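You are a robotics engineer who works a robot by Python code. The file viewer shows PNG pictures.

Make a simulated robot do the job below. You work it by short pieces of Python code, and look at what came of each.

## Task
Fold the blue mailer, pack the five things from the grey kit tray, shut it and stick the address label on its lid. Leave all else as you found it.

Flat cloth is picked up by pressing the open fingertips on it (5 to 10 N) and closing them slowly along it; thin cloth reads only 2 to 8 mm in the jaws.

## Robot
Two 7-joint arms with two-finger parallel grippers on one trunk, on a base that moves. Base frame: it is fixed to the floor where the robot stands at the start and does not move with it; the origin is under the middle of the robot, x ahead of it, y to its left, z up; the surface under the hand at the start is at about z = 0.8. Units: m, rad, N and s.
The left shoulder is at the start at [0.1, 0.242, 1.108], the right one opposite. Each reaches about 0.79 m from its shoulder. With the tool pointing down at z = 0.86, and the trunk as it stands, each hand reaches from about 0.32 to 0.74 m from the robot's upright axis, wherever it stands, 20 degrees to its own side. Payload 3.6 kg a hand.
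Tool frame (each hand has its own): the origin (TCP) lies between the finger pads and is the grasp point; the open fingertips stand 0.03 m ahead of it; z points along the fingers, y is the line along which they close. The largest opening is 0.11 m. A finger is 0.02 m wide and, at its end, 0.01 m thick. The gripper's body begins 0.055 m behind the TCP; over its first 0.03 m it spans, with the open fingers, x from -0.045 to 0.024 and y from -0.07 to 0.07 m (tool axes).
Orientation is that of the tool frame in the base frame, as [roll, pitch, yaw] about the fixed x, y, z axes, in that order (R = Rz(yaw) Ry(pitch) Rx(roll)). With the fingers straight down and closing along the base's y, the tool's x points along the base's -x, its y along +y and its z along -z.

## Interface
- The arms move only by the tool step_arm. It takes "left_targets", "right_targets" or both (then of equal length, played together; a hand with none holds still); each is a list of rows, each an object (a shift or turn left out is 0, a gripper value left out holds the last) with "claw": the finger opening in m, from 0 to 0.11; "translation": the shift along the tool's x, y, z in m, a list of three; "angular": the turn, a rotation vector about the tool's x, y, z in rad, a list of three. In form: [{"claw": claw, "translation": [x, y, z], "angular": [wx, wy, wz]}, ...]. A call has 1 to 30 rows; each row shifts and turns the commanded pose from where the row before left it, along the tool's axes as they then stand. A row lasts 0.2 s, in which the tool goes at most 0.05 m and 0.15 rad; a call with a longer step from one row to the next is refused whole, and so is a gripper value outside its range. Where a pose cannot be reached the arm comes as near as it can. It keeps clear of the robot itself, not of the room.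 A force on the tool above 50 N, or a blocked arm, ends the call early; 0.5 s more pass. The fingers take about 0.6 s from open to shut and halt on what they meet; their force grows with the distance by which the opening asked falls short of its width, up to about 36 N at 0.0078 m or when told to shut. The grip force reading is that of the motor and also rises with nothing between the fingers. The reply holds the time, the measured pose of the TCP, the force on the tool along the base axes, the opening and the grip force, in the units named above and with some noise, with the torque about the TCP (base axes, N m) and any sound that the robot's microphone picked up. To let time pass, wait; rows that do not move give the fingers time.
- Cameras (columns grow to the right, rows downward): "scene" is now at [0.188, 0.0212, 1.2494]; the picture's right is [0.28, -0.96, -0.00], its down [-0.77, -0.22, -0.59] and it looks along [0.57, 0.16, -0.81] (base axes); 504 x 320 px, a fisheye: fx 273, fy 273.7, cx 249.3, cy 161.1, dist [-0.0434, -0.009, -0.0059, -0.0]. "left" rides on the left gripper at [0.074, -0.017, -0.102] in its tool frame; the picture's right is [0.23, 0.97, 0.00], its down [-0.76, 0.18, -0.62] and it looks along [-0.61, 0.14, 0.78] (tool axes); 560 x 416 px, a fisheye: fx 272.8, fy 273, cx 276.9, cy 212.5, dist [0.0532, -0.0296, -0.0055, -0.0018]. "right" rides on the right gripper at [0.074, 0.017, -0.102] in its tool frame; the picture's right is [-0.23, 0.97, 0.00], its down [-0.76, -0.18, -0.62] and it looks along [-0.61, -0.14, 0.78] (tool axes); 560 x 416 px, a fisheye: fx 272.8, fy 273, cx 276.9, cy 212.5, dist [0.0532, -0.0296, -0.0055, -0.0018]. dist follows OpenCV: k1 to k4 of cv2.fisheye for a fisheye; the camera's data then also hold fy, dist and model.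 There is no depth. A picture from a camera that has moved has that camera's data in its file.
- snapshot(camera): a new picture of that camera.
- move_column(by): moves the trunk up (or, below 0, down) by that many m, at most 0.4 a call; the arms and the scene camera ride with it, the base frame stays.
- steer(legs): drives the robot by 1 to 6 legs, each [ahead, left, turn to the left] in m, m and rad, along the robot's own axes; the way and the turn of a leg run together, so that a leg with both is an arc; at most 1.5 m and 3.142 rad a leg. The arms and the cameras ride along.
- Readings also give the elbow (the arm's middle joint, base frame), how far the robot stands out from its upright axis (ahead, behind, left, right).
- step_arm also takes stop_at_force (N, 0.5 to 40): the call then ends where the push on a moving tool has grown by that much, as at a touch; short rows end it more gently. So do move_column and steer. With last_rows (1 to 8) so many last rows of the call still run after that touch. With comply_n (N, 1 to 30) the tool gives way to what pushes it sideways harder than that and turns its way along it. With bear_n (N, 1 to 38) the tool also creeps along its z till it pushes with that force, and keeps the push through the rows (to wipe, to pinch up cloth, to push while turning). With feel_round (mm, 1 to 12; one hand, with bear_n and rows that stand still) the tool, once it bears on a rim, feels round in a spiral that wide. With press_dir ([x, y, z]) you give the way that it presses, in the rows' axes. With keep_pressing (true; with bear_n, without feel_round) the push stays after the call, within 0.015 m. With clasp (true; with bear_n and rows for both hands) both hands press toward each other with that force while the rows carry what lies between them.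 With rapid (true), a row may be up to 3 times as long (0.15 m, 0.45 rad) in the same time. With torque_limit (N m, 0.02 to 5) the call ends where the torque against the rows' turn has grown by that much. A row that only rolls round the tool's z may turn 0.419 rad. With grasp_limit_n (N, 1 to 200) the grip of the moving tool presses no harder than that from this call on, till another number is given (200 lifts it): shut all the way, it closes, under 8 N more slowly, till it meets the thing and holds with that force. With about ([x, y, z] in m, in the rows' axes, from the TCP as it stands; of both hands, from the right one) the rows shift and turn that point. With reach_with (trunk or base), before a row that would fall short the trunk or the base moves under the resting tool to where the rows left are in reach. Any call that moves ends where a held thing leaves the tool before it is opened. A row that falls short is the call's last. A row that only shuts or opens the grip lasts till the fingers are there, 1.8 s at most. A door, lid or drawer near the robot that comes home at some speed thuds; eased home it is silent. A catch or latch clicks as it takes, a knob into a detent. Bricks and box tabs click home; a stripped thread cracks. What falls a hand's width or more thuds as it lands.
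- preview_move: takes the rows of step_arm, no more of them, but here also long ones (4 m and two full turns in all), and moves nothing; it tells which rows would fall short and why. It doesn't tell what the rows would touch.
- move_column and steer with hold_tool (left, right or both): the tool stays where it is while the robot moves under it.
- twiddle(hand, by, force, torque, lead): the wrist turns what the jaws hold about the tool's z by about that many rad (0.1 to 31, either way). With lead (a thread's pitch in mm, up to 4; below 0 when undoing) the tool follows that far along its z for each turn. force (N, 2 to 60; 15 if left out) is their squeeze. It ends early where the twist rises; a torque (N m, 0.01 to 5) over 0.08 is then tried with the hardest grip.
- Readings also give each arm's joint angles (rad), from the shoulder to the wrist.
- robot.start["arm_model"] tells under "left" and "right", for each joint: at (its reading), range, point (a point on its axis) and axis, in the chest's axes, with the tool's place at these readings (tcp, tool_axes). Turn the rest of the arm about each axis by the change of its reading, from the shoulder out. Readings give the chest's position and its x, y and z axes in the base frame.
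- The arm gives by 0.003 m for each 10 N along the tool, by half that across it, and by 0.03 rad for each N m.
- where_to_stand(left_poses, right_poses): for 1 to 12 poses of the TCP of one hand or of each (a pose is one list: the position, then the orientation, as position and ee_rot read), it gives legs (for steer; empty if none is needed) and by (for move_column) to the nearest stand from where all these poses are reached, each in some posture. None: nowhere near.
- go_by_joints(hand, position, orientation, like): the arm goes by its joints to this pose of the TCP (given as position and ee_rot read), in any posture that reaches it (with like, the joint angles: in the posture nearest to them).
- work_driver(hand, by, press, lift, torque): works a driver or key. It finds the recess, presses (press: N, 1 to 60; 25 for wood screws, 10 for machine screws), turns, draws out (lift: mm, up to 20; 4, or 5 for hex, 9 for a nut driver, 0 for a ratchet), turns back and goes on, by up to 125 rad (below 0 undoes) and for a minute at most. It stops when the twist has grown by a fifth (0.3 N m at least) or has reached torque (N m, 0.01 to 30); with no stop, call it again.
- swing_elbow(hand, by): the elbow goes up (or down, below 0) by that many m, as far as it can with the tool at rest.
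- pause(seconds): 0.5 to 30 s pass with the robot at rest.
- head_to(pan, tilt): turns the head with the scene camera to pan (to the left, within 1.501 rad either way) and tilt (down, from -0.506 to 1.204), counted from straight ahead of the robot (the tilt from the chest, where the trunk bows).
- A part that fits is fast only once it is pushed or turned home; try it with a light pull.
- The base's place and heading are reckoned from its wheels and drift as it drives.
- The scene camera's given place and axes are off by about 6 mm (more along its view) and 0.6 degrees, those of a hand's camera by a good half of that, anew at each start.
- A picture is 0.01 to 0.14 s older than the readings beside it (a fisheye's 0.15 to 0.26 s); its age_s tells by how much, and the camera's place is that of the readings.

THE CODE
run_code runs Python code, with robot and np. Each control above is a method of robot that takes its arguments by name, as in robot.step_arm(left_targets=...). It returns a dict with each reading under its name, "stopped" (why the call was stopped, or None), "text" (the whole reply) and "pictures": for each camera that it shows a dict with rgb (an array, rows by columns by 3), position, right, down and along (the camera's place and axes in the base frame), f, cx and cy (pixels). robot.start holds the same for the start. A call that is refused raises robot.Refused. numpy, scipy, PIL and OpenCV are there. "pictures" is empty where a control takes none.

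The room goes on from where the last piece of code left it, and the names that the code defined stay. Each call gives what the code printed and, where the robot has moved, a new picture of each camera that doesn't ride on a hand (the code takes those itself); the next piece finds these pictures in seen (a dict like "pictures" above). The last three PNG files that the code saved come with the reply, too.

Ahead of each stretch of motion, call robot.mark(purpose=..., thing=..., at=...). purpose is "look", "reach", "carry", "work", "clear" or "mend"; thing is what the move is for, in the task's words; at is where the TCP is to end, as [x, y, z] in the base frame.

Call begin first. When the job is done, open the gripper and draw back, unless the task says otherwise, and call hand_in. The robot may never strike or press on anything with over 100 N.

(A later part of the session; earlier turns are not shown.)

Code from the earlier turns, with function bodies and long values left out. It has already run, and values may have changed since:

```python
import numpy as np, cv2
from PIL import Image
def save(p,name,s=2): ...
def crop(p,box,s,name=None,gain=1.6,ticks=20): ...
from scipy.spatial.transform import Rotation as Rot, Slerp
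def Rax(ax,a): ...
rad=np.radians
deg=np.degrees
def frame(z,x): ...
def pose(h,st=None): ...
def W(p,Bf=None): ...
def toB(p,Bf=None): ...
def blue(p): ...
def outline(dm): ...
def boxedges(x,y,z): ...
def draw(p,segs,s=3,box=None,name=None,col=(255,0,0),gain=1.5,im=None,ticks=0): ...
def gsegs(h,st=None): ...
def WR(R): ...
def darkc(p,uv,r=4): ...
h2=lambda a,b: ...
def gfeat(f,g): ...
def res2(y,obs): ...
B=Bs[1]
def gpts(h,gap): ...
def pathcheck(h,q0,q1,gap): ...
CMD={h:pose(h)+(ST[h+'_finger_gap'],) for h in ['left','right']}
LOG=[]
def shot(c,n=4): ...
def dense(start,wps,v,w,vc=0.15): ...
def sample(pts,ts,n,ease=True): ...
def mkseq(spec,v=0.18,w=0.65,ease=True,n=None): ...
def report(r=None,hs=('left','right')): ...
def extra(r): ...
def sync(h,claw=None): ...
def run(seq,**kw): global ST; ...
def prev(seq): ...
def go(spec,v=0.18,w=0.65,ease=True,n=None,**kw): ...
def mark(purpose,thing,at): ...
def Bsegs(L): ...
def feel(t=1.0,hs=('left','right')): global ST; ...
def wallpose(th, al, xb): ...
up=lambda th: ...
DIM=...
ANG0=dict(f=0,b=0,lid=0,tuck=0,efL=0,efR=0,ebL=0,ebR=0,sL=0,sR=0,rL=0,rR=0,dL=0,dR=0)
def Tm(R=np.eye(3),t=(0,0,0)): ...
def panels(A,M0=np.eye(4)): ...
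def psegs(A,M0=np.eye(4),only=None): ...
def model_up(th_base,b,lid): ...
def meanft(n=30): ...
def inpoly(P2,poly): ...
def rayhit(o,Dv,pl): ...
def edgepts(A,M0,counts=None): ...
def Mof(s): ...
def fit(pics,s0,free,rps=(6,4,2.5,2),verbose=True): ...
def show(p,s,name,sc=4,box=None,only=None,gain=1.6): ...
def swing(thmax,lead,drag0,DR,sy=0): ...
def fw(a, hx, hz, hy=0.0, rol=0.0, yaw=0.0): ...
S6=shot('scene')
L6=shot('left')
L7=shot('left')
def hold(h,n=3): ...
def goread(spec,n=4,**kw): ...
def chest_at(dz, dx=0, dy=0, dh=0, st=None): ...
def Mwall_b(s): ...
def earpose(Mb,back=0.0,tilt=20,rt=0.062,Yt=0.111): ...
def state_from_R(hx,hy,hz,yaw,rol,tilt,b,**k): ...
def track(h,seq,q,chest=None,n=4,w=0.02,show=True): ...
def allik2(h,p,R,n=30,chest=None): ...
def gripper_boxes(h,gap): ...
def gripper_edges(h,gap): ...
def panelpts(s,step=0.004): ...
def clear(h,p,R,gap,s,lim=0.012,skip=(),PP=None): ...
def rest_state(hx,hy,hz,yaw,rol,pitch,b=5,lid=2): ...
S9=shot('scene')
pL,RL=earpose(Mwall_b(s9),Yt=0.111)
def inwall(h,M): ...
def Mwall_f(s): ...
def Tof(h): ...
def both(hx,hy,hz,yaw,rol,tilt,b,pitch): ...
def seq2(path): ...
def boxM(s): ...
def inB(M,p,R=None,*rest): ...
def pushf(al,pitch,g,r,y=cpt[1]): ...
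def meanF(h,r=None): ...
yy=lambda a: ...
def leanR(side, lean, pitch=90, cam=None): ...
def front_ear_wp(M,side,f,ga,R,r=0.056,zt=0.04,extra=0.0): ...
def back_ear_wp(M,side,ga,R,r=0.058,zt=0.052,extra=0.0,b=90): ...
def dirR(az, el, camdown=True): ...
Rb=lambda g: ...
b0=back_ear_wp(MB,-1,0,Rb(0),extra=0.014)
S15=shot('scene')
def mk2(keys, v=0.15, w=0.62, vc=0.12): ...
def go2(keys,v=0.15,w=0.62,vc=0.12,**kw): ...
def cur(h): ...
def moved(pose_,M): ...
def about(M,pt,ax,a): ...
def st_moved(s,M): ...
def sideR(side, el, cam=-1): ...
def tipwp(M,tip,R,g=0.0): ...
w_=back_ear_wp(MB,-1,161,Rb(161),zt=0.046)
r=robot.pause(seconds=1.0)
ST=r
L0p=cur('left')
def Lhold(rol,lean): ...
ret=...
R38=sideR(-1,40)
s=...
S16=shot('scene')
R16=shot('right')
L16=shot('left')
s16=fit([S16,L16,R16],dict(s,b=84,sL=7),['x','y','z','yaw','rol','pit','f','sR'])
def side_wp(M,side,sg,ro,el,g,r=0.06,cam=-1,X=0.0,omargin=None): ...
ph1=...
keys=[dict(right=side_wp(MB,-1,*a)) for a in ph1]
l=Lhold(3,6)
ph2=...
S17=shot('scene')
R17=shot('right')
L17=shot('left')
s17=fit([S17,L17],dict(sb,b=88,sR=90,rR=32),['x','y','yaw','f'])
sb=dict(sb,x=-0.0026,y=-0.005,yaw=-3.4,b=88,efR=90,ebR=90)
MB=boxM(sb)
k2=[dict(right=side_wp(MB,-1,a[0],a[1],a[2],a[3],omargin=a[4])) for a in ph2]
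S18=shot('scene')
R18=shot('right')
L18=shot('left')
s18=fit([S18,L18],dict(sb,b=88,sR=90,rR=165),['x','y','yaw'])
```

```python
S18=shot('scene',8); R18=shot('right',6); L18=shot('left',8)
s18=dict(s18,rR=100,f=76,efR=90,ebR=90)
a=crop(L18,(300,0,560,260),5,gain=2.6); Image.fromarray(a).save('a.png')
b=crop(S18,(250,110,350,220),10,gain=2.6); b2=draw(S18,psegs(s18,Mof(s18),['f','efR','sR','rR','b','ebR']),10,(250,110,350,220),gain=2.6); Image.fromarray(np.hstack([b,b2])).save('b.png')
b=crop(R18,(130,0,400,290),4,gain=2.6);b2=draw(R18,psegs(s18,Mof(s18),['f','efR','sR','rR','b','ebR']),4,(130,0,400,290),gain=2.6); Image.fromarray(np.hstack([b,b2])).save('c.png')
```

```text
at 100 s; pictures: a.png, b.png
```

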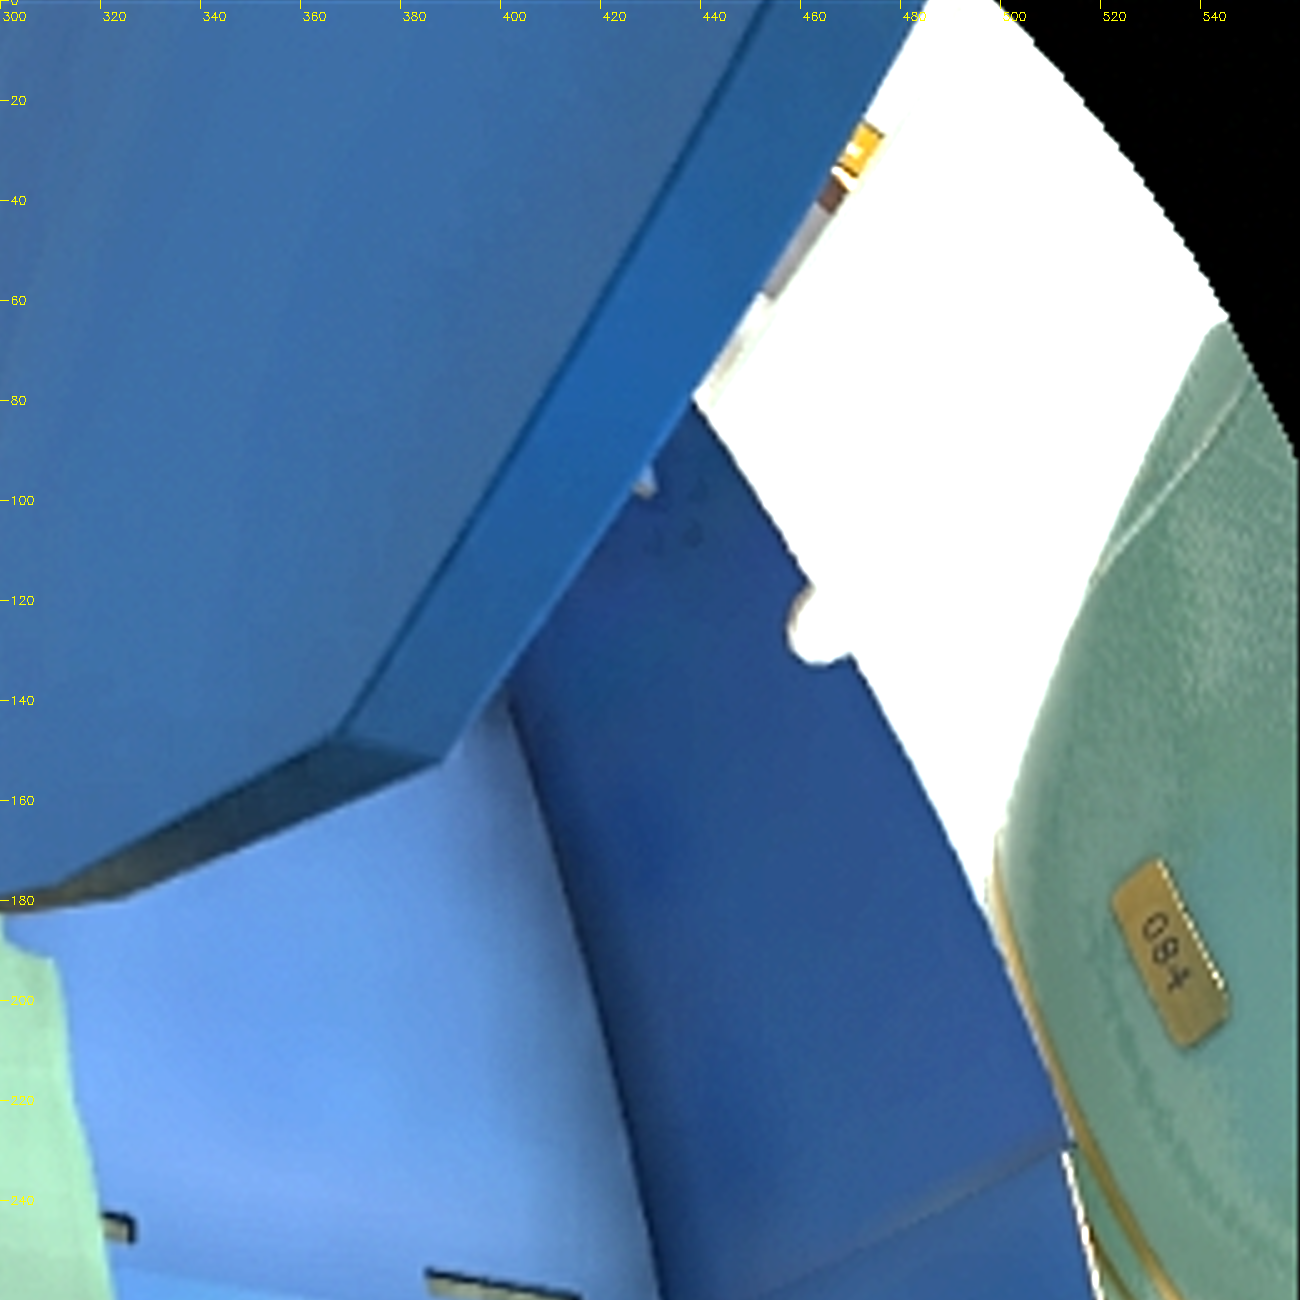

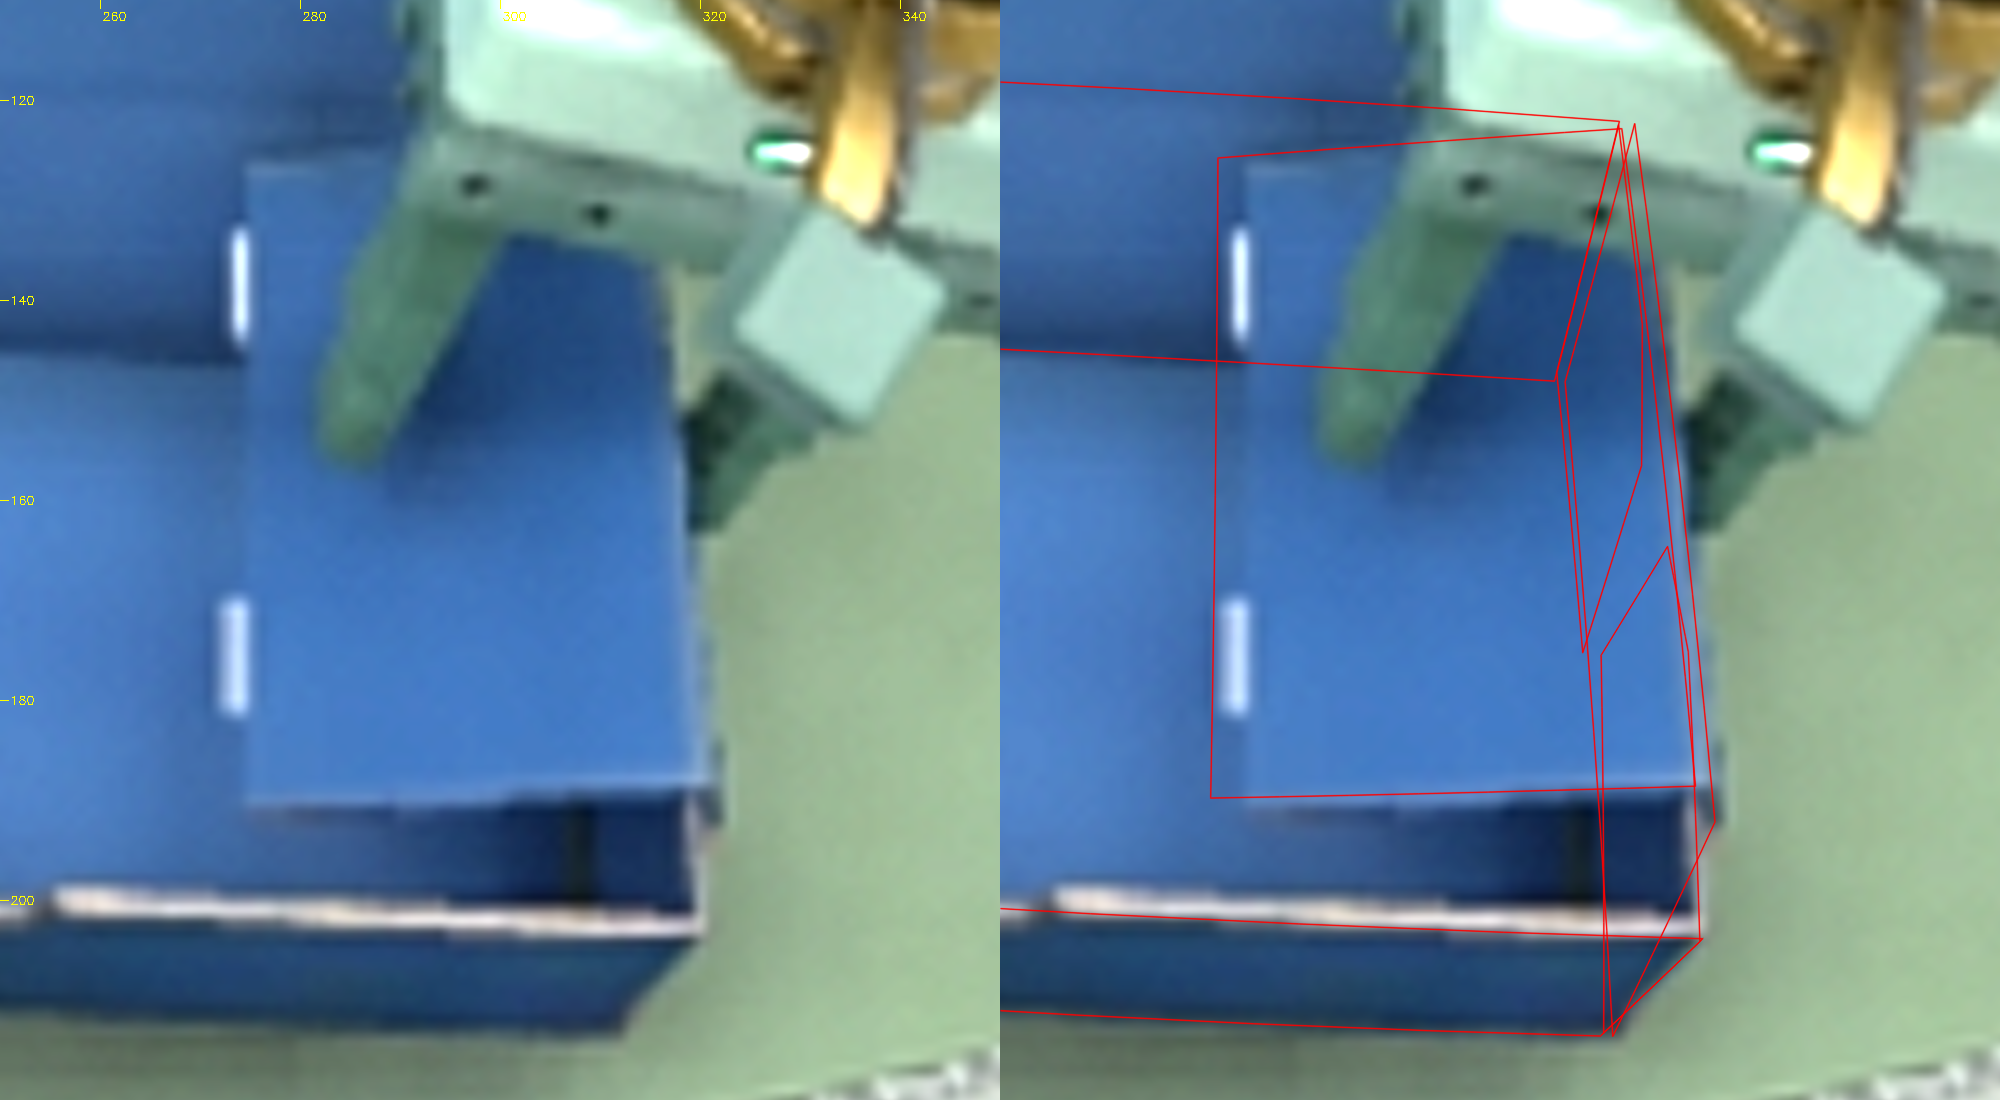

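```python
b=crop(R18,(140,0,380,300),4,gain=2.6);b2=draw(R18,psegs(dict(s18,rR=105),Mof(s18),['f','efR','sR','rR','b','ebR']),4,(140,0,380,300),gain=2.6); Image.fromarray(np.hstack([b,b2])).save('c.png')
print(LOG[-1])
sq=None
for k,a in zip(k2,ph2): print(a,k['right'][0],k['right'][2])
p,R=pose('right'); Tn=np.linalg.inv(boxM(s18))@Tof('right'); g=ST['right_finger_gap']
print('inner tip',Tn[:3,3]+Tn[:3,:3]@[0,g/2,0.03],'outer tip',Tn[:3,3]+Tn[:3,:3]@[0,-g/2,0.03])
```

```text
time_s: 98.5
left_position: [0.6089, 0.4723, 0.8707]
left_ee_rot: [3.043, -1.242, -1.94]
left_wrist_force: [2.9, -0.3, 4.5]
left_torque: [0.27, 0.12, 0.0]
left_finger_gap: 0.0025
left_grasp_force: 35.9
left_joint angles: [1.33, 0.637, -1.435, 1.103, -0.86, 1.309, -2.056]
left_elbow: [0.4939, 0.8258, 1.0158]
right_position: [0.428, 0.2944, 0.9038]
right_ee_rot: [2.914, 0.022, 2.669]
right_wrist_force: [-0.8, -3.8, 11.0]
right_torque: [0.29, -0.05, 0.0]
right_finger_gap: 0.0603
right_grasp_force: 0.1
right_joint angles: [1.459, 0.656, -1.312, 1.906, 1.965, -1.794, 1.831]
right_elbow: [0.1883, 0.0729, 1.0578]
right joints allow a turn about the tool's z of: [1.222, -5.236]
trunk travel left (down, up): [-0.247, 0.516]
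robot x, y, heading: [0.0288, 0.5864, -0.4]
stands out: [0.649, 0.293, 0.471, 0.478]
chest position: [0.0945, 0.5555, 1.1319]
chest axes: [[0.9024, -0.3818, -0.1999], [0.3897, 0.921, 0.0], [0.1841, -0.0779, 0.9798]]
head pan, tilt: [-0.002, 0.948]
stops so far: 2, the hardest at 53 N
stopped in row 9 (right hand): the force on the tool passed its limit at 52 N (the readings are from after the stop); the commanded pose is now the measured one
(90, 50, 57, 0.085, None) [-0.0107 -0.1413  0.1272] 0.085
(90, 70, 63, 0.085, None) [-0.0094 -0.12    0.1204] 0.085
(90, 90, 70, 0, 0.012) [-0.009  -0.1125  0.1061] 0.0818730850962605
(90, 110, 76, 0, 0.008) [-0.0088 -0.1088  0.091 ] 0.07251000263526142
(90, 130, 82, 0, 0.004) [-0.0087 -0.1085  0.0773] 0.057352256392611795
(90, 150, 86, 0, 0.002) [-0.009  -0.1131  0.0656] 0.03953837819884401
(90, 165, 89, 0, 0.001) [-0.0093 -0.1181  0.0598] 0.024242355397972575
inner tip [ 0.002  -0.0677  0.0797] outer tip [ 0.0017 -0.1264  0.0661]
at 100 s; pictures: c.png
```

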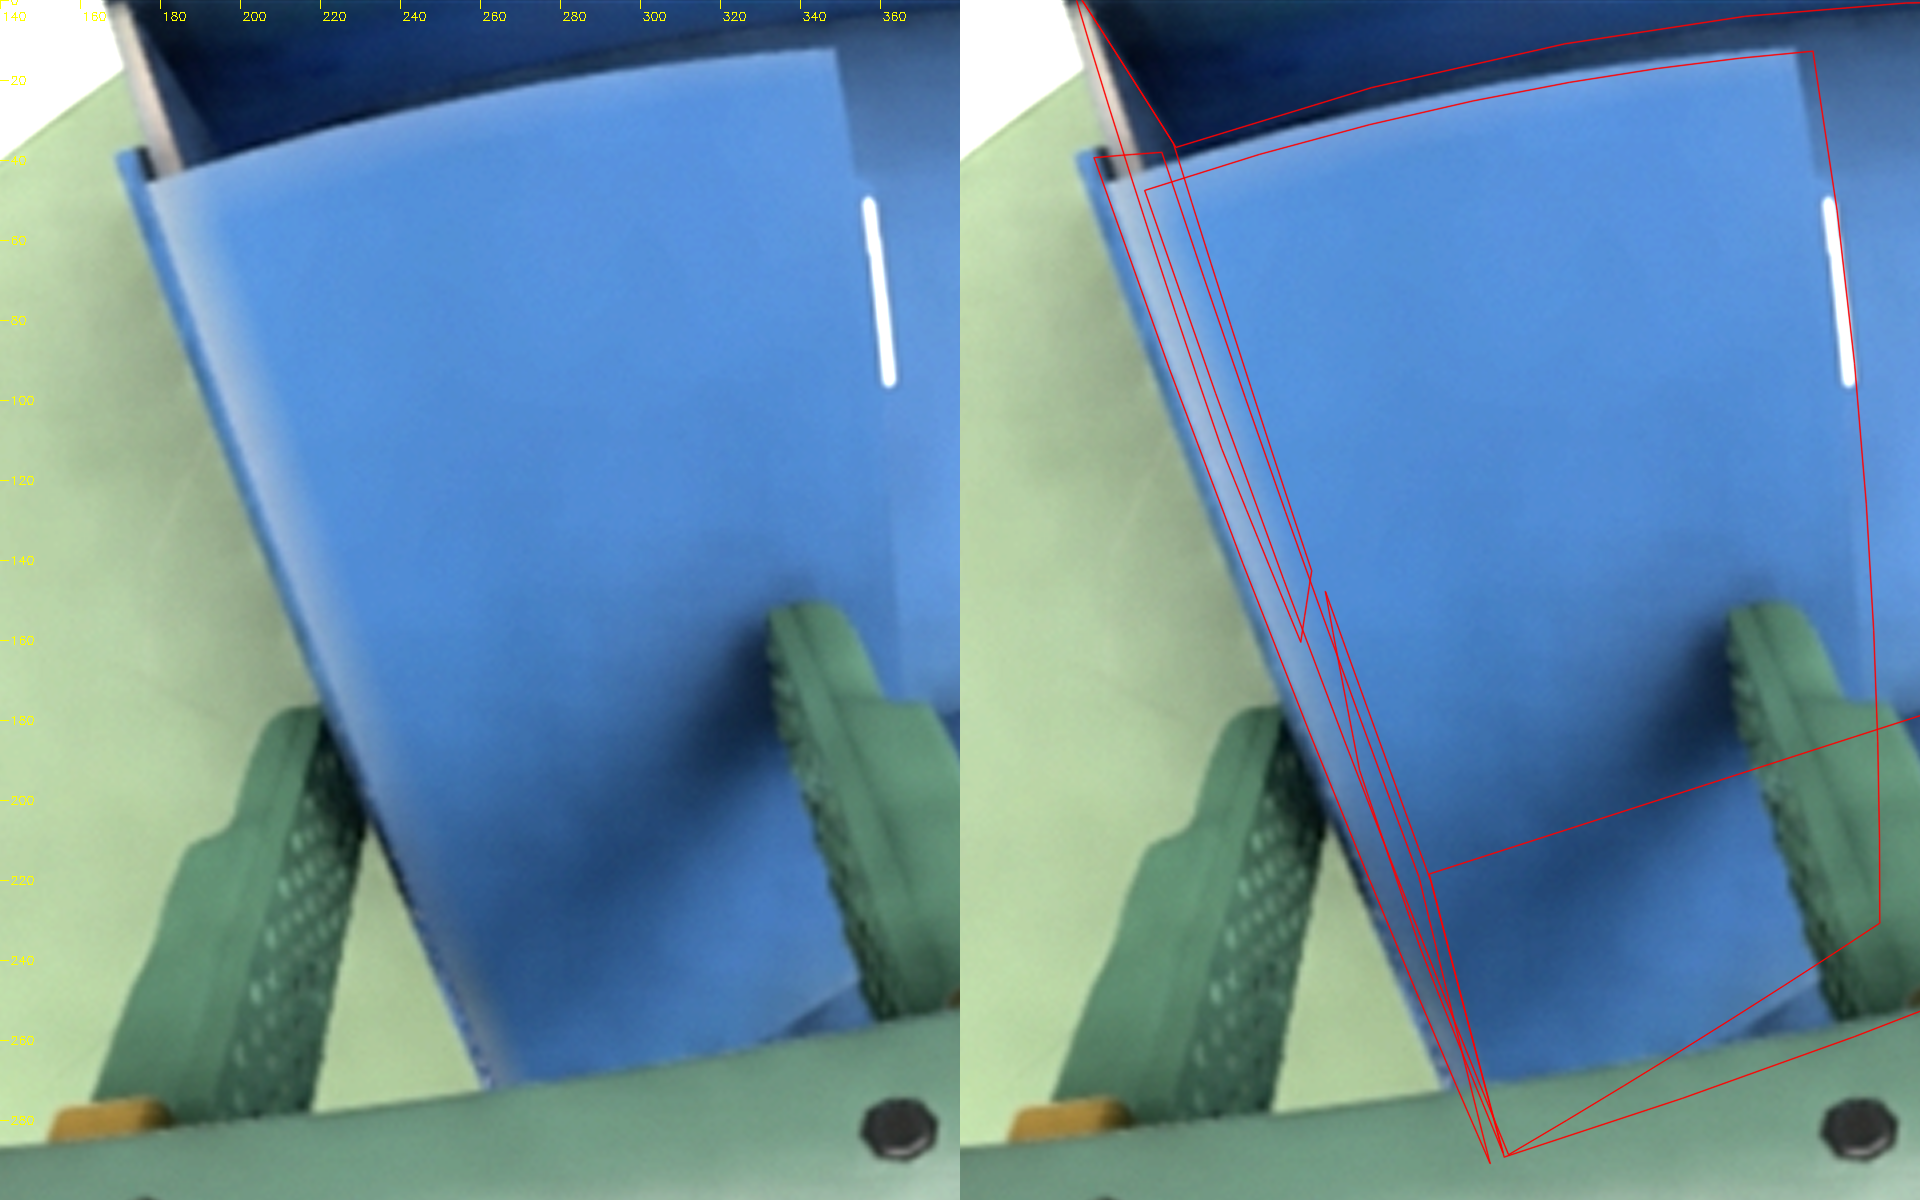

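```python
def gseg_at(h,p,R,gap,only=None):
    E=[e for n,b in gripper_boxes(h,gap).items() if not only or n in only for e in boxedges(*b)]
    return [(W(p+R@a),W(p+R@b)) for a,b in E]
p7=np.array([-0.0927,-0.0925,0.0796]); R7_=fw(90,0,0)[1]
a=draw(L7,gseg_at('right',p7,R7_,0.003,['bump','body']),7,(30,20,140,130),gain=2.0)
p6=np.array([-0.0736,-0.094,0.0777]); b=draw(L6,gseg_at('right',p6,fw(105,0,0)[1],0.003,['bump','body']),7,(30,45,140,155),gain=2.0)
Image.fromarray(np.hstack([a,b])).save('a.png')
pl=np.array([0.0947,-0.2159,0.0694]); a=draw(S15,gseg_at('right',pl,b0[1],0.0,['bump','body']),9,(330,70,420,150),gain=2.0)
b=draw(S6,gseg_at('right',p6,fw(105,0,0)[1],0.003,['bump','body']),9,(270,125,360,205),gain=2.0)
Image.fromarray(np.hstack([a,b])).save('b.png')
a=draw(S9,gseg_at('left',np.array([0.0508,0.2974,0.0912]),RL,0.04,['bump','body']),10,(55,90,135,165),gain=2.0); b=crop(S9,(55,90,135,165),10,gain=2.0)
Image.fromarray(np.hstack([a,b])).save('c.png')
```

```text
at 100 s; pictures: a.png, b.png, c.png
```

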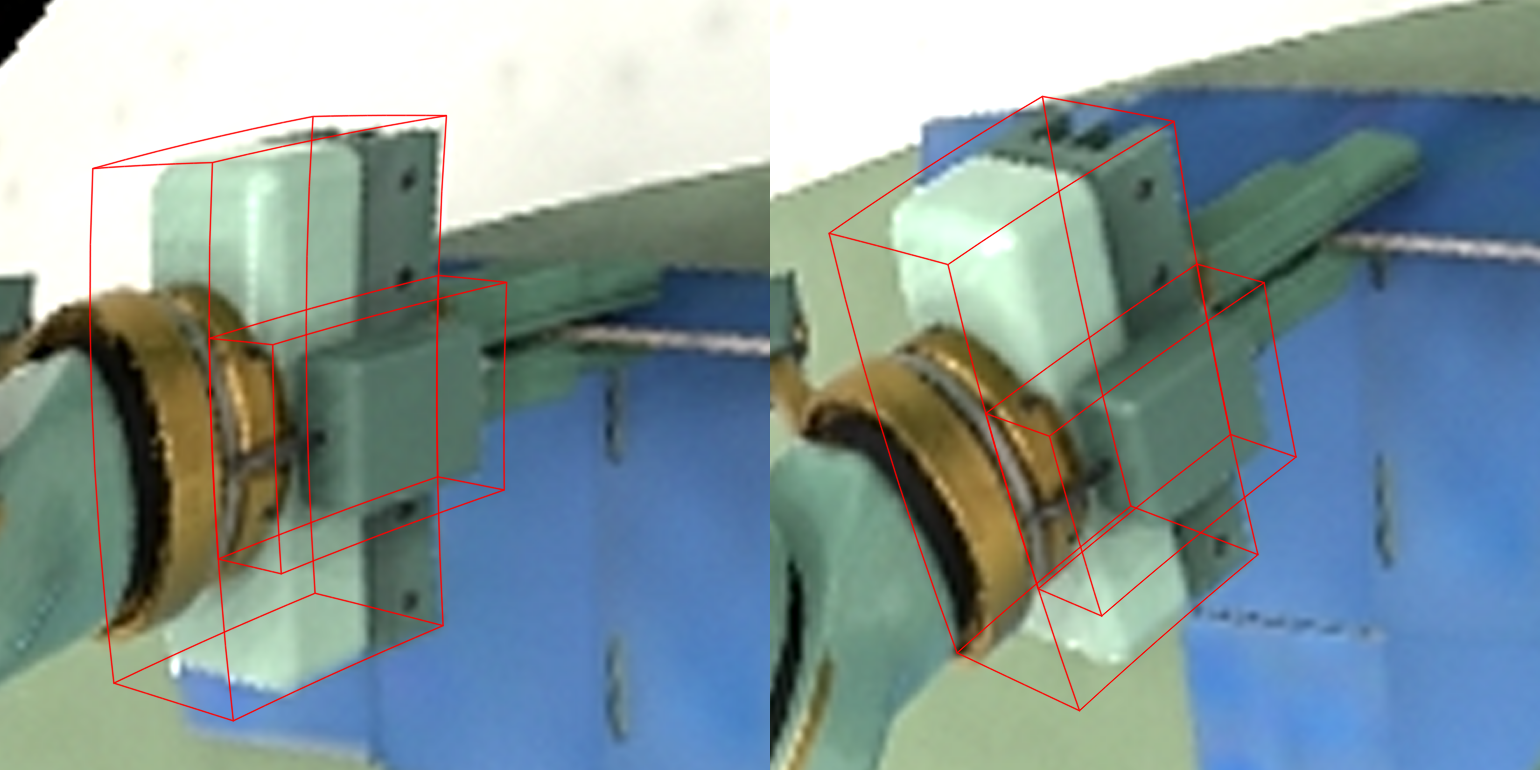

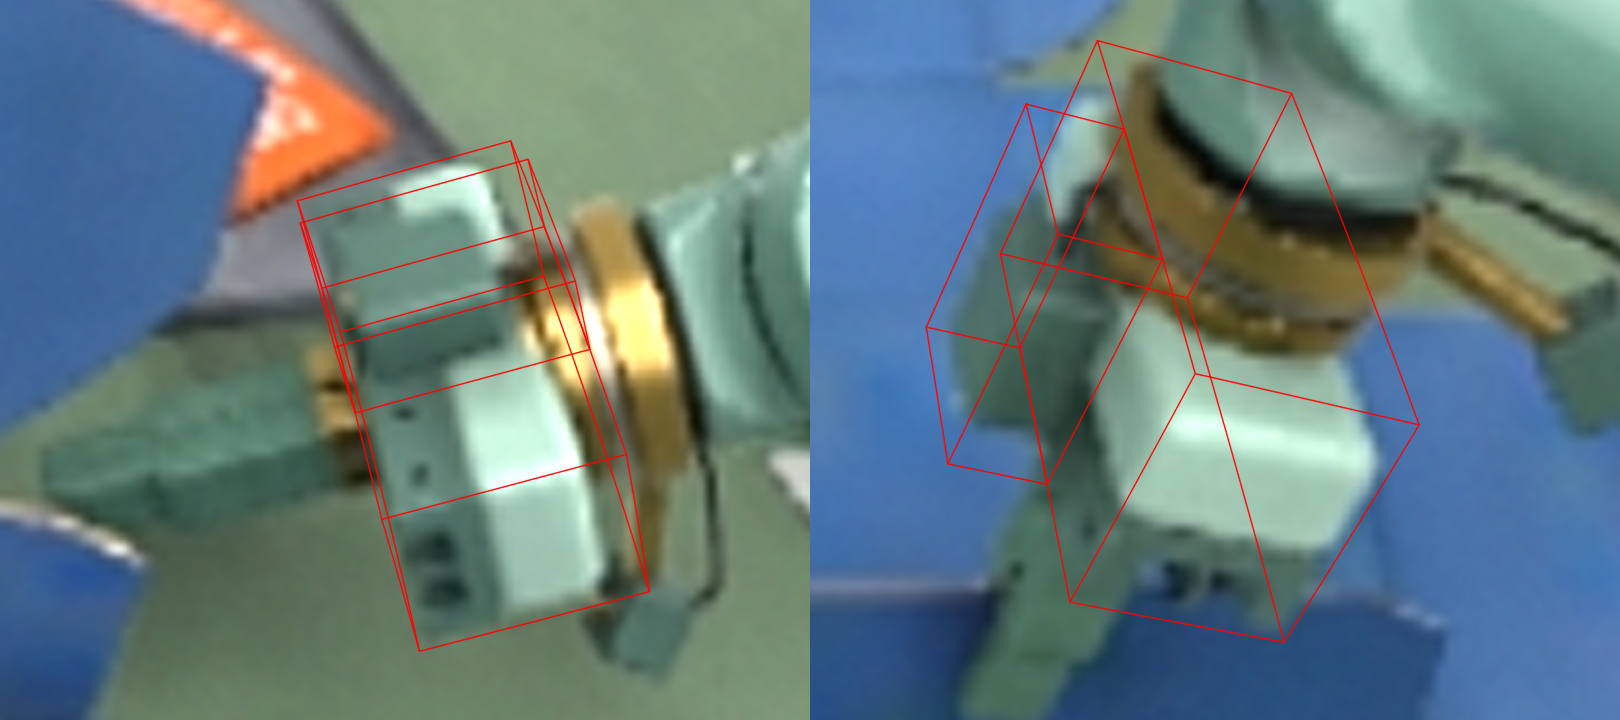

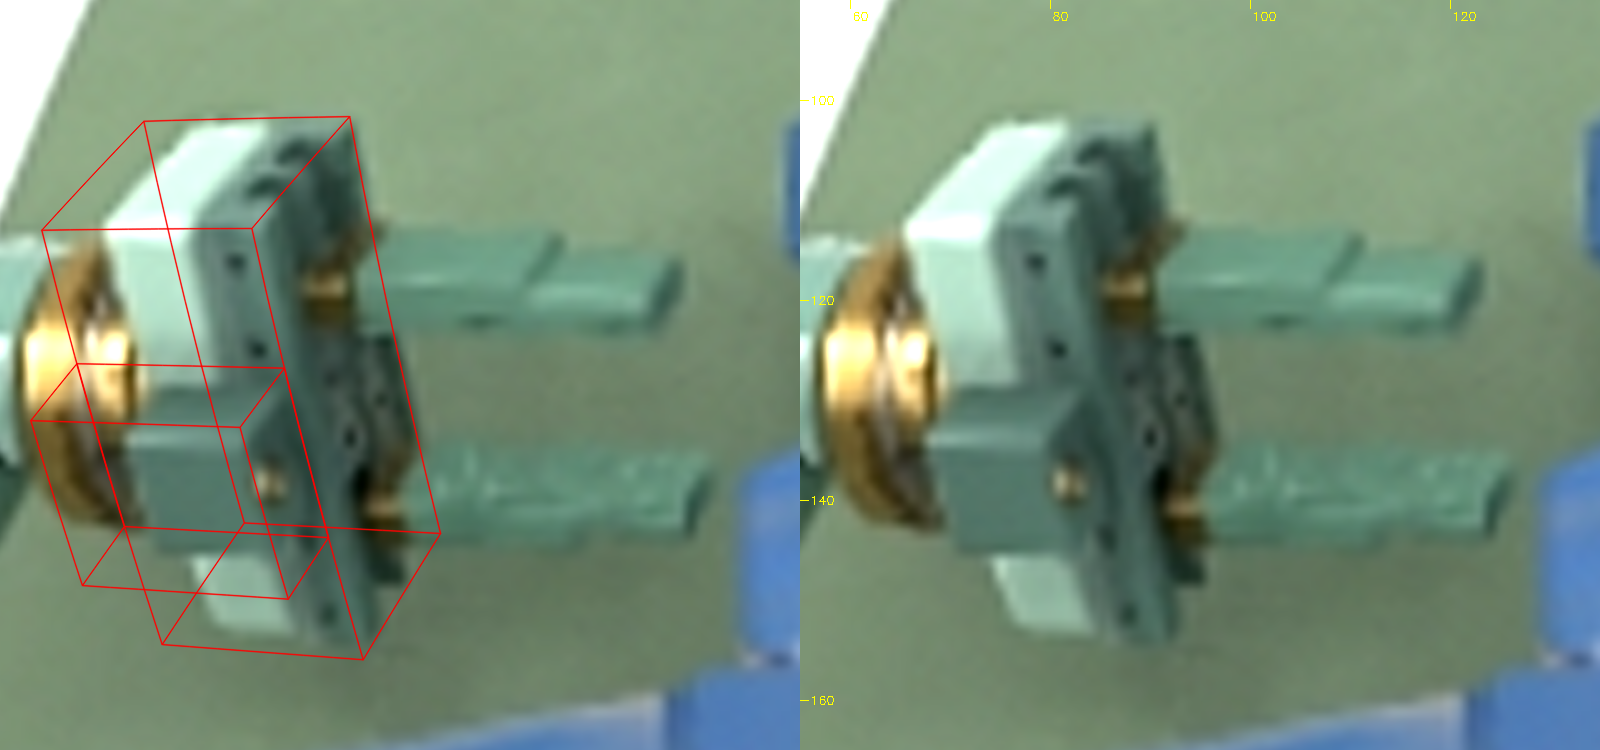

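```python
import inspect
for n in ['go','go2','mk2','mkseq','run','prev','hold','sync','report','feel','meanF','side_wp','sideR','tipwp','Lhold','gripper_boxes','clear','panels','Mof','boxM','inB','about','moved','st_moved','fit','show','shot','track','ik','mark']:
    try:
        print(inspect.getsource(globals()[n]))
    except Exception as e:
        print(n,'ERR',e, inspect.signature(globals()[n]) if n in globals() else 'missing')
print(DIM); print(s18); print(ANG0)
```

```text
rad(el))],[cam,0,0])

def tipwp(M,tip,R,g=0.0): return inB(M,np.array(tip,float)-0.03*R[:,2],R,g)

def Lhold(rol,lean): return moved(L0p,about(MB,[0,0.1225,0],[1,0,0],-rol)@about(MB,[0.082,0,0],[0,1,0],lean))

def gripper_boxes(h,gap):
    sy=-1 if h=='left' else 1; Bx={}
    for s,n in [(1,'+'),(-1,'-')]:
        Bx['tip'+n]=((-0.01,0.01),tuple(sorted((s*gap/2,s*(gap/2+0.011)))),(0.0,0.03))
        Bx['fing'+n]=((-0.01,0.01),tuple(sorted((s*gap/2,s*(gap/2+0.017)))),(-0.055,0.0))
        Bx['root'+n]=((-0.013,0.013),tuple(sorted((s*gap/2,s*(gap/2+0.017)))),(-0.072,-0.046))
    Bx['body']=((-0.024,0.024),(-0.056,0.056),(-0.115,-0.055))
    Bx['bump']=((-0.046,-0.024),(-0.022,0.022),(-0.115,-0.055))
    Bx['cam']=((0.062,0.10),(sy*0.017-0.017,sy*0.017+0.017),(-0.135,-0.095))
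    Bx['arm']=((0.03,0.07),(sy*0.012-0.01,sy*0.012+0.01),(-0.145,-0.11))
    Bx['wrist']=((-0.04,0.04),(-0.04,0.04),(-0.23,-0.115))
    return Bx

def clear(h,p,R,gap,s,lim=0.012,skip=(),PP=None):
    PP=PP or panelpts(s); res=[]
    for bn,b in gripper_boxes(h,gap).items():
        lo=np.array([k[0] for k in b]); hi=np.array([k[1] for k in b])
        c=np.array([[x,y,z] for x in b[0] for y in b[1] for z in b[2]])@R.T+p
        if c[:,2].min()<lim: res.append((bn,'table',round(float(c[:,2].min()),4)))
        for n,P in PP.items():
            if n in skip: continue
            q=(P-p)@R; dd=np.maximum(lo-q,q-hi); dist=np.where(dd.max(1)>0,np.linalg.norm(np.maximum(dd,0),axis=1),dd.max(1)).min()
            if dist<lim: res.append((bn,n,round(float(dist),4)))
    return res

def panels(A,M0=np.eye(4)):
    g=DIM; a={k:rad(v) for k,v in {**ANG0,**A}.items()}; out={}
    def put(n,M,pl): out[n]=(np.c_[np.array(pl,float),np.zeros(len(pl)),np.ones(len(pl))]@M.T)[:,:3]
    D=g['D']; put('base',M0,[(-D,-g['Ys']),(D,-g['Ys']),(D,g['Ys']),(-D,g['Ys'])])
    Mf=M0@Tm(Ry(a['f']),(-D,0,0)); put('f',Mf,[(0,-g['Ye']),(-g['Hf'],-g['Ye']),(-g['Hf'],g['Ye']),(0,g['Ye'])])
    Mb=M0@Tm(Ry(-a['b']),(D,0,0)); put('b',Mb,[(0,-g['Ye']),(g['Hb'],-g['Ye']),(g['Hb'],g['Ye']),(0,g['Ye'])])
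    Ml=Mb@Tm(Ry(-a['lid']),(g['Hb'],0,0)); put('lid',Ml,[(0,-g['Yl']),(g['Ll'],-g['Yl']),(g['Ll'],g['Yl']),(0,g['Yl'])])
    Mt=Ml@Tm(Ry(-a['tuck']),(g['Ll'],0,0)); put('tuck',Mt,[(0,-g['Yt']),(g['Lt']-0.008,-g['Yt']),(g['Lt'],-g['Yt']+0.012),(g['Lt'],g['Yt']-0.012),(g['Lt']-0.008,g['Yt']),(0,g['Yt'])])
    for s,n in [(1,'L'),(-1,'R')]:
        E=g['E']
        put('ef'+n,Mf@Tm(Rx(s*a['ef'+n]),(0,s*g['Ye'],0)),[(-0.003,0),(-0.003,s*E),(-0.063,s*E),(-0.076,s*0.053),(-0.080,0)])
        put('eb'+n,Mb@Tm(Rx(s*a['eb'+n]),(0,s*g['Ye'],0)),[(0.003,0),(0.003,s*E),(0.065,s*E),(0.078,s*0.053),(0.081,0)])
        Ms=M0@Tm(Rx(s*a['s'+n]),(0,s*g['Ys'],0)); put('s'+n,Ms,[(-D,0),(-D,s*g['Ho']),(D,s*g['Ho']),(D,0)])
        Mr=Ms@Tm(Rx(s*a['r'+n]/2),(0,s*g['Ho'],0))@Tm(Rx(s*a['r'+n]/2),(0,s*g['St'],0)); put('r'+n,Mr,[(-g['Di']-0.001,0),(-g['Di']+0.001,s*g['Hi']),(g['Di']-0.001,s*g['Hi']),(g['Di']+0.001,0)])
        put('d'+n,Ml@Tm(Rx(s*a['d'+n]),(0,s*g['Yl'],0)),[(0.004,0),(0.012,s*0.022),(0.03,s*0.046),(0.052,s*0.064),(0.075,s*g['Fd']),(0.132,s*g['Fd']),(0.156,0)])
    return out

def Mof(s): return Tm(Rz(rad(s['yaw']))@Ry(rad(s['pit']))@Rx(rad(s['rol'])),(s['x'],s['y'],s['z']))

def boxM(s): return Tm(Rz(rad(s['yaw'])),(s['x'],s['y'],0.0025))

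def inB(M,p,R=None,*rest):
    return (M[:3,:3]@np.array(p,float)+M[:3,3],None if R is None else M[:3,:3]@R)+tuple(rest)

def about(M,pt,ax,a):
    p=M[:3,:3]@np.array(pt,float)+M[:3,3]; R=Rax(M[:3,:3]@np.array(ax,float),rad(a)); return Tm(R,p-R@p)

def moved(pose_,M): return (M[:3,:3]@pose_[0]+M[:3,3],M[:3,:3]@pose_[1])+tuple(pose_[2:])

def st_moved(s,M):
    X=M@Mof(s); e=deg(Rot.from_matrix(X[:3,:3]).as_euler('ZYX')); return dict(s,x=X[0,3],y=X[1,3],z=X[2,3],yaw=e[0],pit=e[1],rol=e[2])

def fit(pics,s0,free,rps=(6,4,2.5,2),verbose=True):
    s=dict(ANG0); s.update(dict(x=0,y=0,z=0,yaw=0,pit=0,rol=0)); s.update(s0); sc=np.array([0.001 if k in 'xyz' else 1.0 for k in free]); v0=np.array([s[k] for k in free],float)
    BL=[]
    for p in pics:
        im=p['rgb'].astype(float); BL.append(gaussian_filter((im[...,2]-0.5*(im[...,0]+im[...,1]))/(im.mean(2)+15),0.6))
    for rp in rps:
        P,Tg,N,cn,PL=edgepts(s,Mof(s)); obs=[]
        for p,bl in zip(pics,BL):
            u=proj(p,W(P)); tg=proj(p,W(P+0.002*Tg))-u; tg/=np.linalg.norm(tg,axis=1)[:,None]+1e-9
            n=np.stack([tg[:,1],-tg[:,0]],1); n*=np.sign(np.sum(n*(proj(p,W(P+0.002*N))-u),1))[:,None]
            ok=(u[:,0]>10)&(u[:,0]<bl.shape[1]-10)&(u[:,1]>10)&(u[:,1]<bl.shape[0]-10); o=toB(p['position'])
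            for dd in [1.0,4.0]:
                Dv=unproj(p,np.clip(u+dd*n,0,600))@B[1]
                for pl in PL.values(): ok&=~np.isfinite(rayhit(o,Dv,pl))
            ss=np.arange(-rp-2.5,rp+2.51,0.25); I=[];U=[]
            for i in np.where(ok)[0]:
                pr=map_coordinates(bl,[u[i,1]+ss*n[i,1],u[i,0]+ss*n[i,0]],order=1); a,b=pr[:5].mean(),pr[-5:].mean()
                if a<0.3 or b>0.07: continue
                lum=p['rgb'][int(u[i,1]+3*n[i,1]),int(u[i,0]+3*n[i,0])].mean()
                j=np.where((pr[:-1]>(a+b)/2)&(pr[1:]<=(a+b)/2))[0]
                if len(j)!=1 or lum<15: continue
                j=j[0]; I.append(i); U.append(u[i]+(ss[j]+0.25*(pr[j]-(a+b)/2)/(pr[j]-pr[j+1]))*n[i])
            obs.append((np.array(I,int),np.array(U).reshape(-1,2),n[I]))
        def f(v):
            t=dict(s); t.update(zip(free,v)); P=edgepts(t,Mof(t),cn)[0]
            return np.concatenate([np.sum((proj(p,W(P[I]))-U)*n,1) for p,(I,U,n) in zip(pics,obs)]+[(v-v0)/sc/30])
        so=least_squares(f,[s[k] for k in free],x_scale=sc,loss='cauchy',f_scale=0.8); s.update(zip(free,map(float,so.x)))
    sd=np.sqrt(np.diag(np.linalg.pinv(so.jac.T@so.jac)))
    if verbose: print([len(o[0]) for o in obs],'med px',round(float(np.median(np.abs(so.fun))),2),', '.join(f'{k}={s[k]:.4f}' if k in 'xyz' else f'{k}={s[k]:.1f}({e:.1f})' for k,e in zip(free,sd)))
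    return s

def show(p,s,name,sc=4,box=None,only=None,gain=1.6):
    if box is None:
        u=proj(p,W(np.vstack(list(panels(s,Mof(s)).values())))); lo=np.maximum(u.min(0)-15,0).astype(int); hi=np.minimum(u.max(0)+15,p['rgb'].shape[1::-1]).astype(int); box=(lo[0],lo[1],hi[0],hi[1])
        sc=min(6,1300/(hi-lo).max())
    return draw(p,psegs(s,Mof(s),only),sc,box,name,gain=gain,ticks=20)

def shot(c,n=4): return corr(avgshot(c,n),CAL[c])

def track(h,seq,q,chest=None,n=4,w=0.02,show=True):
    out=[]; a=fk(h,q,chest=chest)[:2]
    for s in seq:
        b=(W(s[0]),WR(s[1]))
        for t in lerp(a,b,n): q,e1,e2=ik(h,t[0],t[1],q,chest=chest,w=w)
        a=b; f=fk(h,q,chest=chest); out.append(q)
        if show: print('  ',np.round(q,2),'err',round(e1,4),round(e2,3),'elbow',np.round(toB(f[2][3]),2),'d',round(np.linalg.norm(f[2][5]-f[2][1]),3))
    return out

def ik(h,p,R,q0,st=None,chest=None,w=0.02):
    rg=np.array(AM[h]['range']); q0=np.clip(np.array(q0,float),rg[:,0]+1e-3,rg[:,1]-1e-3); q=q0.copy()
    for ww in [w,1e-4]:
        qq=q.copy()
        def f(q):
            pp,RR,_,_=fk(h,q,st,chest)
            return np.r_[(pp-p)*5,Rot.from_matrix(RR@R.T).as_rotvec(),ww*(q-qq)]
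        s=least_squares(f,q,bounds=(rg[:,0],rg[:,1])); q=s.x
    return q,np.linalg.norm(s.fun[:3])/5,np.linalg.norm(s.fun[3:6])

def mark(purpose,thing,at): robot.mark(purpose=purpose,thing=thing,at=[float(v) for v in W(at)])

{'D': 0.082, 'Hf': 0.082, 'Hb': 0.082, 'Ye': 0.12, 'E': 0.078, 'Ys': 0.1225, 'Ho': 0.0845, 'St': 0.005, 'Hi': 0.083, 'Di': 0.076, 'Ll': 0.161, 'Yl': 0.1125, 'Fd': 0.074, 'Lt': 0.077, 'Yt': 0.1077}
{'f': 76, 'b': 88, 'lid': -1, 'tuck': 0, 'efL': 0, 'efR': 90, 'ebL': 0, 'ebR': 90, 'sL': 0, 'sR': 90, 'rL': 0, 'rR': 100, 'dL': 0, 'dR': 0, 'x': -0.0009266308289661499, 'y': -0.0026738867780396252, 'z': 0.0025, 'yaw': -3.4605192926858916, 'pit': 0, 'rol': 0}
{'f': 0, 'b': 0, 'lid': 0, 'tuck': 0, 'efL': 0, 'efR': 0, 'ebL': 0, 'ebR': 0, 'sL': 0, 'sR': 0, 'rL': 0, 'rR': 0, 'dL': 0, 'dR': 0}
at 100 s; pictures: none, as the robot has not moved
```

```python
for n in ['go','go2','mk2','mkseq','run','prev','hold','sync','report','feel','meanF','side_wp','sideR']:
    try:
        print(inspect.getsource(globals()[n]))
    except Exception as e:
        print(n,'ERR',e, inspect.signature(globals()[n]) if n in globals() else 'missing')
ps=shot('scene',4); pl=shot('left',4); pr=shot('right',4)
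save(ps,'s.png',2.5); save(pl,'l.png',2); save(pr,'r.png',2)
```

```text
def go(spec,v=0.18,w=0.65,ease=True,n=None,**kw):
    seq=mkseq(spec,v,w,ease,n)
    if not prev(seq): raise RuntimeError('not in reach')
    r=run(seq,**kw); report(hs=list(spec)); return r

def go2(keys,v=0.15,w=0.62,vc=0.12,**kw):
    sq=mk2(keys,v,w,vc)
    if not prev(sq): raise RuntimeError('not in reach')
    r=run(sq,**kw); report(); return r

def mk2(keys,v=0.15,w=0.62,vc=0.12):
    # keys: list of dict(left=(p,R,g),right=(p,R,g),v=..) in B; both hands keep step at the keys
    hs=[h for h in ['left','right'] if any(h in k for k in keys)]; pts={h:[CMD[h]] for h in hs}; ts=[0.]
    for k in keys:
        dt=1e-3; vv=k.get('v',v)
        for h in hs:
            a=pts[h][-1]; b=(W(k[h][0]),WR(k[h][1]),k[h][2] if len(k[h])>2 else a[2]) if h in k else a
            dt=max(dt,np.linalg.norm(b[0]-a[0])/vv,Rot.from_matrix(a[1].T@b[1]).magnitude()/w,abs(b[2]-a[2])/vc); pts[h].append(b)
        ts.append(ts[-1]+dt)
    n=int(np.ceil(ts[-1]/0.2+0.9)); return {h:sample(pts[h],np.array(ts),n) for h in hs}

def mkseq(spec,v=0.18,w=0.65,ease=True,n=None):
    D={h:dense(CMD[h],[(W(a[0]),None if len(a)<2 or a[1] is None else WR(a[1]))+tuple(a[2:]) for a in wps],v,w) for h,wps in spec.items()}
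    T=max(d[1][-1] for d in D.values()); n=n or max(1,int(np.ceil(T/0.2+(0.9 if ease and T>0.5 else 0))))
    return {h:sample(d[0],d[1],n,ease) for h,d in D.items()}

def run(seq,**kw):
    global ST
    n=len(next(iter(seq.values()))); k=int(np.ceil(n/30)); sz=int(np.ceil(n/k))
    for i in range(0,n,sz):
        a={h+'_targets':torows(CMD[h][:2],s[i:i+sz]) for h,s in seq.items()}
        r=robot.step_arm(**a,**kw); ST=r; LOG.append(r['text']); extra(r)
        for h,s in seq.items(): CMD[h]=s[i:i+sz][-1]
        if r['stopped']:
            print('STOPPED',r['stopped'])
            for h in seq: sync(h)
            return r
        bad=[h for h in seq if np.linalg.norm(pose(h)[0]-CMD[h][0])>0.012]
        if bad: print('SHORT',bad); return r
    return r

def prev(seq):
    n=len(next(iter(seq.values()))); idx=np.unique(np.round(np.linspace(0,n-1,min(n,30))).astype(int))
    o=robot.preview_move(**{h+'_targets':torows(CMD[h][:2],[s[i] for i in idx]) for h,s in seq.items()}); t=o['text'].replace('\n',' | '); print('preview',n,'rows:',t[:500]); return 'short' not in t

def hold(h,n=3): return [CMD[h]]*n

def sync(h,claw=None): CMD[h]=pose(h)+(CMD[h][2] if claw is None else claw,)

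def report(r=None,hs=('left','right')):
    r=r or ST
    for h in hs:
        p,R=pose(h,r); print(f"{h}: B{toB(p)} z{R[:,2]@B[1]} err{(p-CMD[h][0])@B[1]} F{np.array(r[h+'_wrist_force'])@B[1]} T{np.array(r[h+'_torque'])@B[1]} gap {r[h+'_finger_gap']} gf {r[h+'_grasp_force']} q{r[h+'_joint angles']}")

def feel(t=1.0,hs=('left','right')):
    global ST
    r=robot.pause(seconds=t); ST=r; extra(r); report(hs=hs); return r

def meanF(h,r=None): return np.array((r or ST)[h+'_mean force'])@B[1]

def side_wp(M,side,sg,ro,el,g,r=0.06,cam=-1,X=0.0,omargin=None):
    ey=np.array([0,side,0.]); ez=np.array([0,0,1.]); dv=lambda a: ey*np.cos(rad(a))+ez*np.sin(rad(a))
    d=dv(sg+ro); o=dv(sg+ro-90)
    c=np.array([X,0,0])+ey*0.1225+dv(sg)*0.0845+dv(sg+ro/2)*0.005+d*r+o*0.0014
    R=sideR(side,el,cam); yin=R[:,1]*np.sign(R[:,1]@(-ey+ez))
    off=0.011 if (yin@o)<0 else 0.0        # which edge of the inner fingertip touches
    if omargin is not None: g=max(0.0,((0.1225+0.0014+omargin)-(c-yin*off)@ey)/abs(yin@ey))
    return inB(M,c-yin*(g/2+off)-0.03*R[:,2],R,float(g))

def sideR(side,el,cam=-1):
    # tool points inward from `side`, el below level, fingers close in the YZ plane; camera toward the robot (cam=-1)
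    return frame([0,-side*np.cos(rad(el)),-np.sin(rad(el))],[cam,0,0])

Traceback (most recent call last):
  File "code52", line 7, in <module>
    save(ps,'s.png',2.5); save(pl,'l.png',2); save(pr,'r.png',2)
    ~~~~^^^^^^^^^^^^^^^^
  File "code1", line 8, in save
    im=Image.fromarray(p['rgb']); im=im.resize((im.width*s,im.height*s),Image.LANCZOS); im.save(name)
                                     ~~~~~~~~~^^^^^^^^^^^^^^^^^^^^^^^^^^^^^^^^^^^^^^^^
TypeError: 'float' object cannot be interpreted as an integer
at 100 s; pictures: none, as the robot has not moved
```

```python
save(ps,'s.png',3); save(pl,'l.png',2); save(pr,'r.png',2)
report()
print(ST['text'])
```

```text
left: B[0.0906 0.1282 0.0715] z[-0.0665 -0.9446 -0.3213] err[ 0.0008  0.0037 -0.    ] F[2.7853 0.8616 4.5   ] T[0.2013 0.2163 0.    ] gap 0.0025 gf 35.9 q[1.33, 0.637, -1.435, 1.103, -0.86, 1.309, -2.056]
right: B[-0.006  -0.1064  0.1046] z[ 0.0371  0.2236 -0.974 ] err[0. 0. 0.] F[ 0.7547 -3.8093 11.    ] T[0.2864 0.0678 0.    ] gap 0.0603 gf 0.1 q[1.459, 0.656, -1.312, 1.906, 1.965, -1.794, 1.831]
time_s: 98.5
left_position: [0.6089, 0.4723, 0.8707]
left_ee_rot: [3.043, -1.242, -1.94]
left_wrist_force: [2.9, -0.3, 4.5]
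left_torque: [0.27, 0.12, 0.0]
left_finger_gap: 0.0025
left_grasp_force: 35.9
left_joint angles: [1.33, 0.637, -1.435, 1.103, -0.86, 1.309, -2.056]
left_elbow: [0.4939, 0.8258, 1.0158]
right_position: [0.428, 0.2944, 0.9038]
right_ee_rot: [2.914, 0.022, 2.669]
right_wrist_force: [-0.8, -3.8, 11.0]
right_torque: [0.29, -0.05, 0.0]
right_finger_gap: 0.0603
right_grasp_force: 0.1
right_joint angles: [1.459, 0.656, -1.312, 1.906, 1.965, -1.794, 1.831]
right_elbow: [0.1883, 0.0729, 1.0578]
right joints allow a turn about the tool's z of: [1.222, -5.236]
trunk travel left (down, up): [-0.247, 0.516]
robot x, y, heading: [0.0288, 0.5864, -0.4]
stands out: [0.649, 0.293, 0.471, 0.478]
chest position: [0.0945, 0.5555, 1.1319]
chest axes: [[0.9024, -0.3818, -0.1999], [0.3897, 0.921, 0.0], [0.1841, -0.0779, 0.9798]]
head pan, tilt: [-0.002, 0.948]
stops so far: 2, the hardest at 53 N
stopped in row 9 (right hand): the force on the tool passed its limit at 52 N (the readings are from after the stop); the commanded pose is now the measured one
at 100 s; pictures: s.png, l.png, r.png
```

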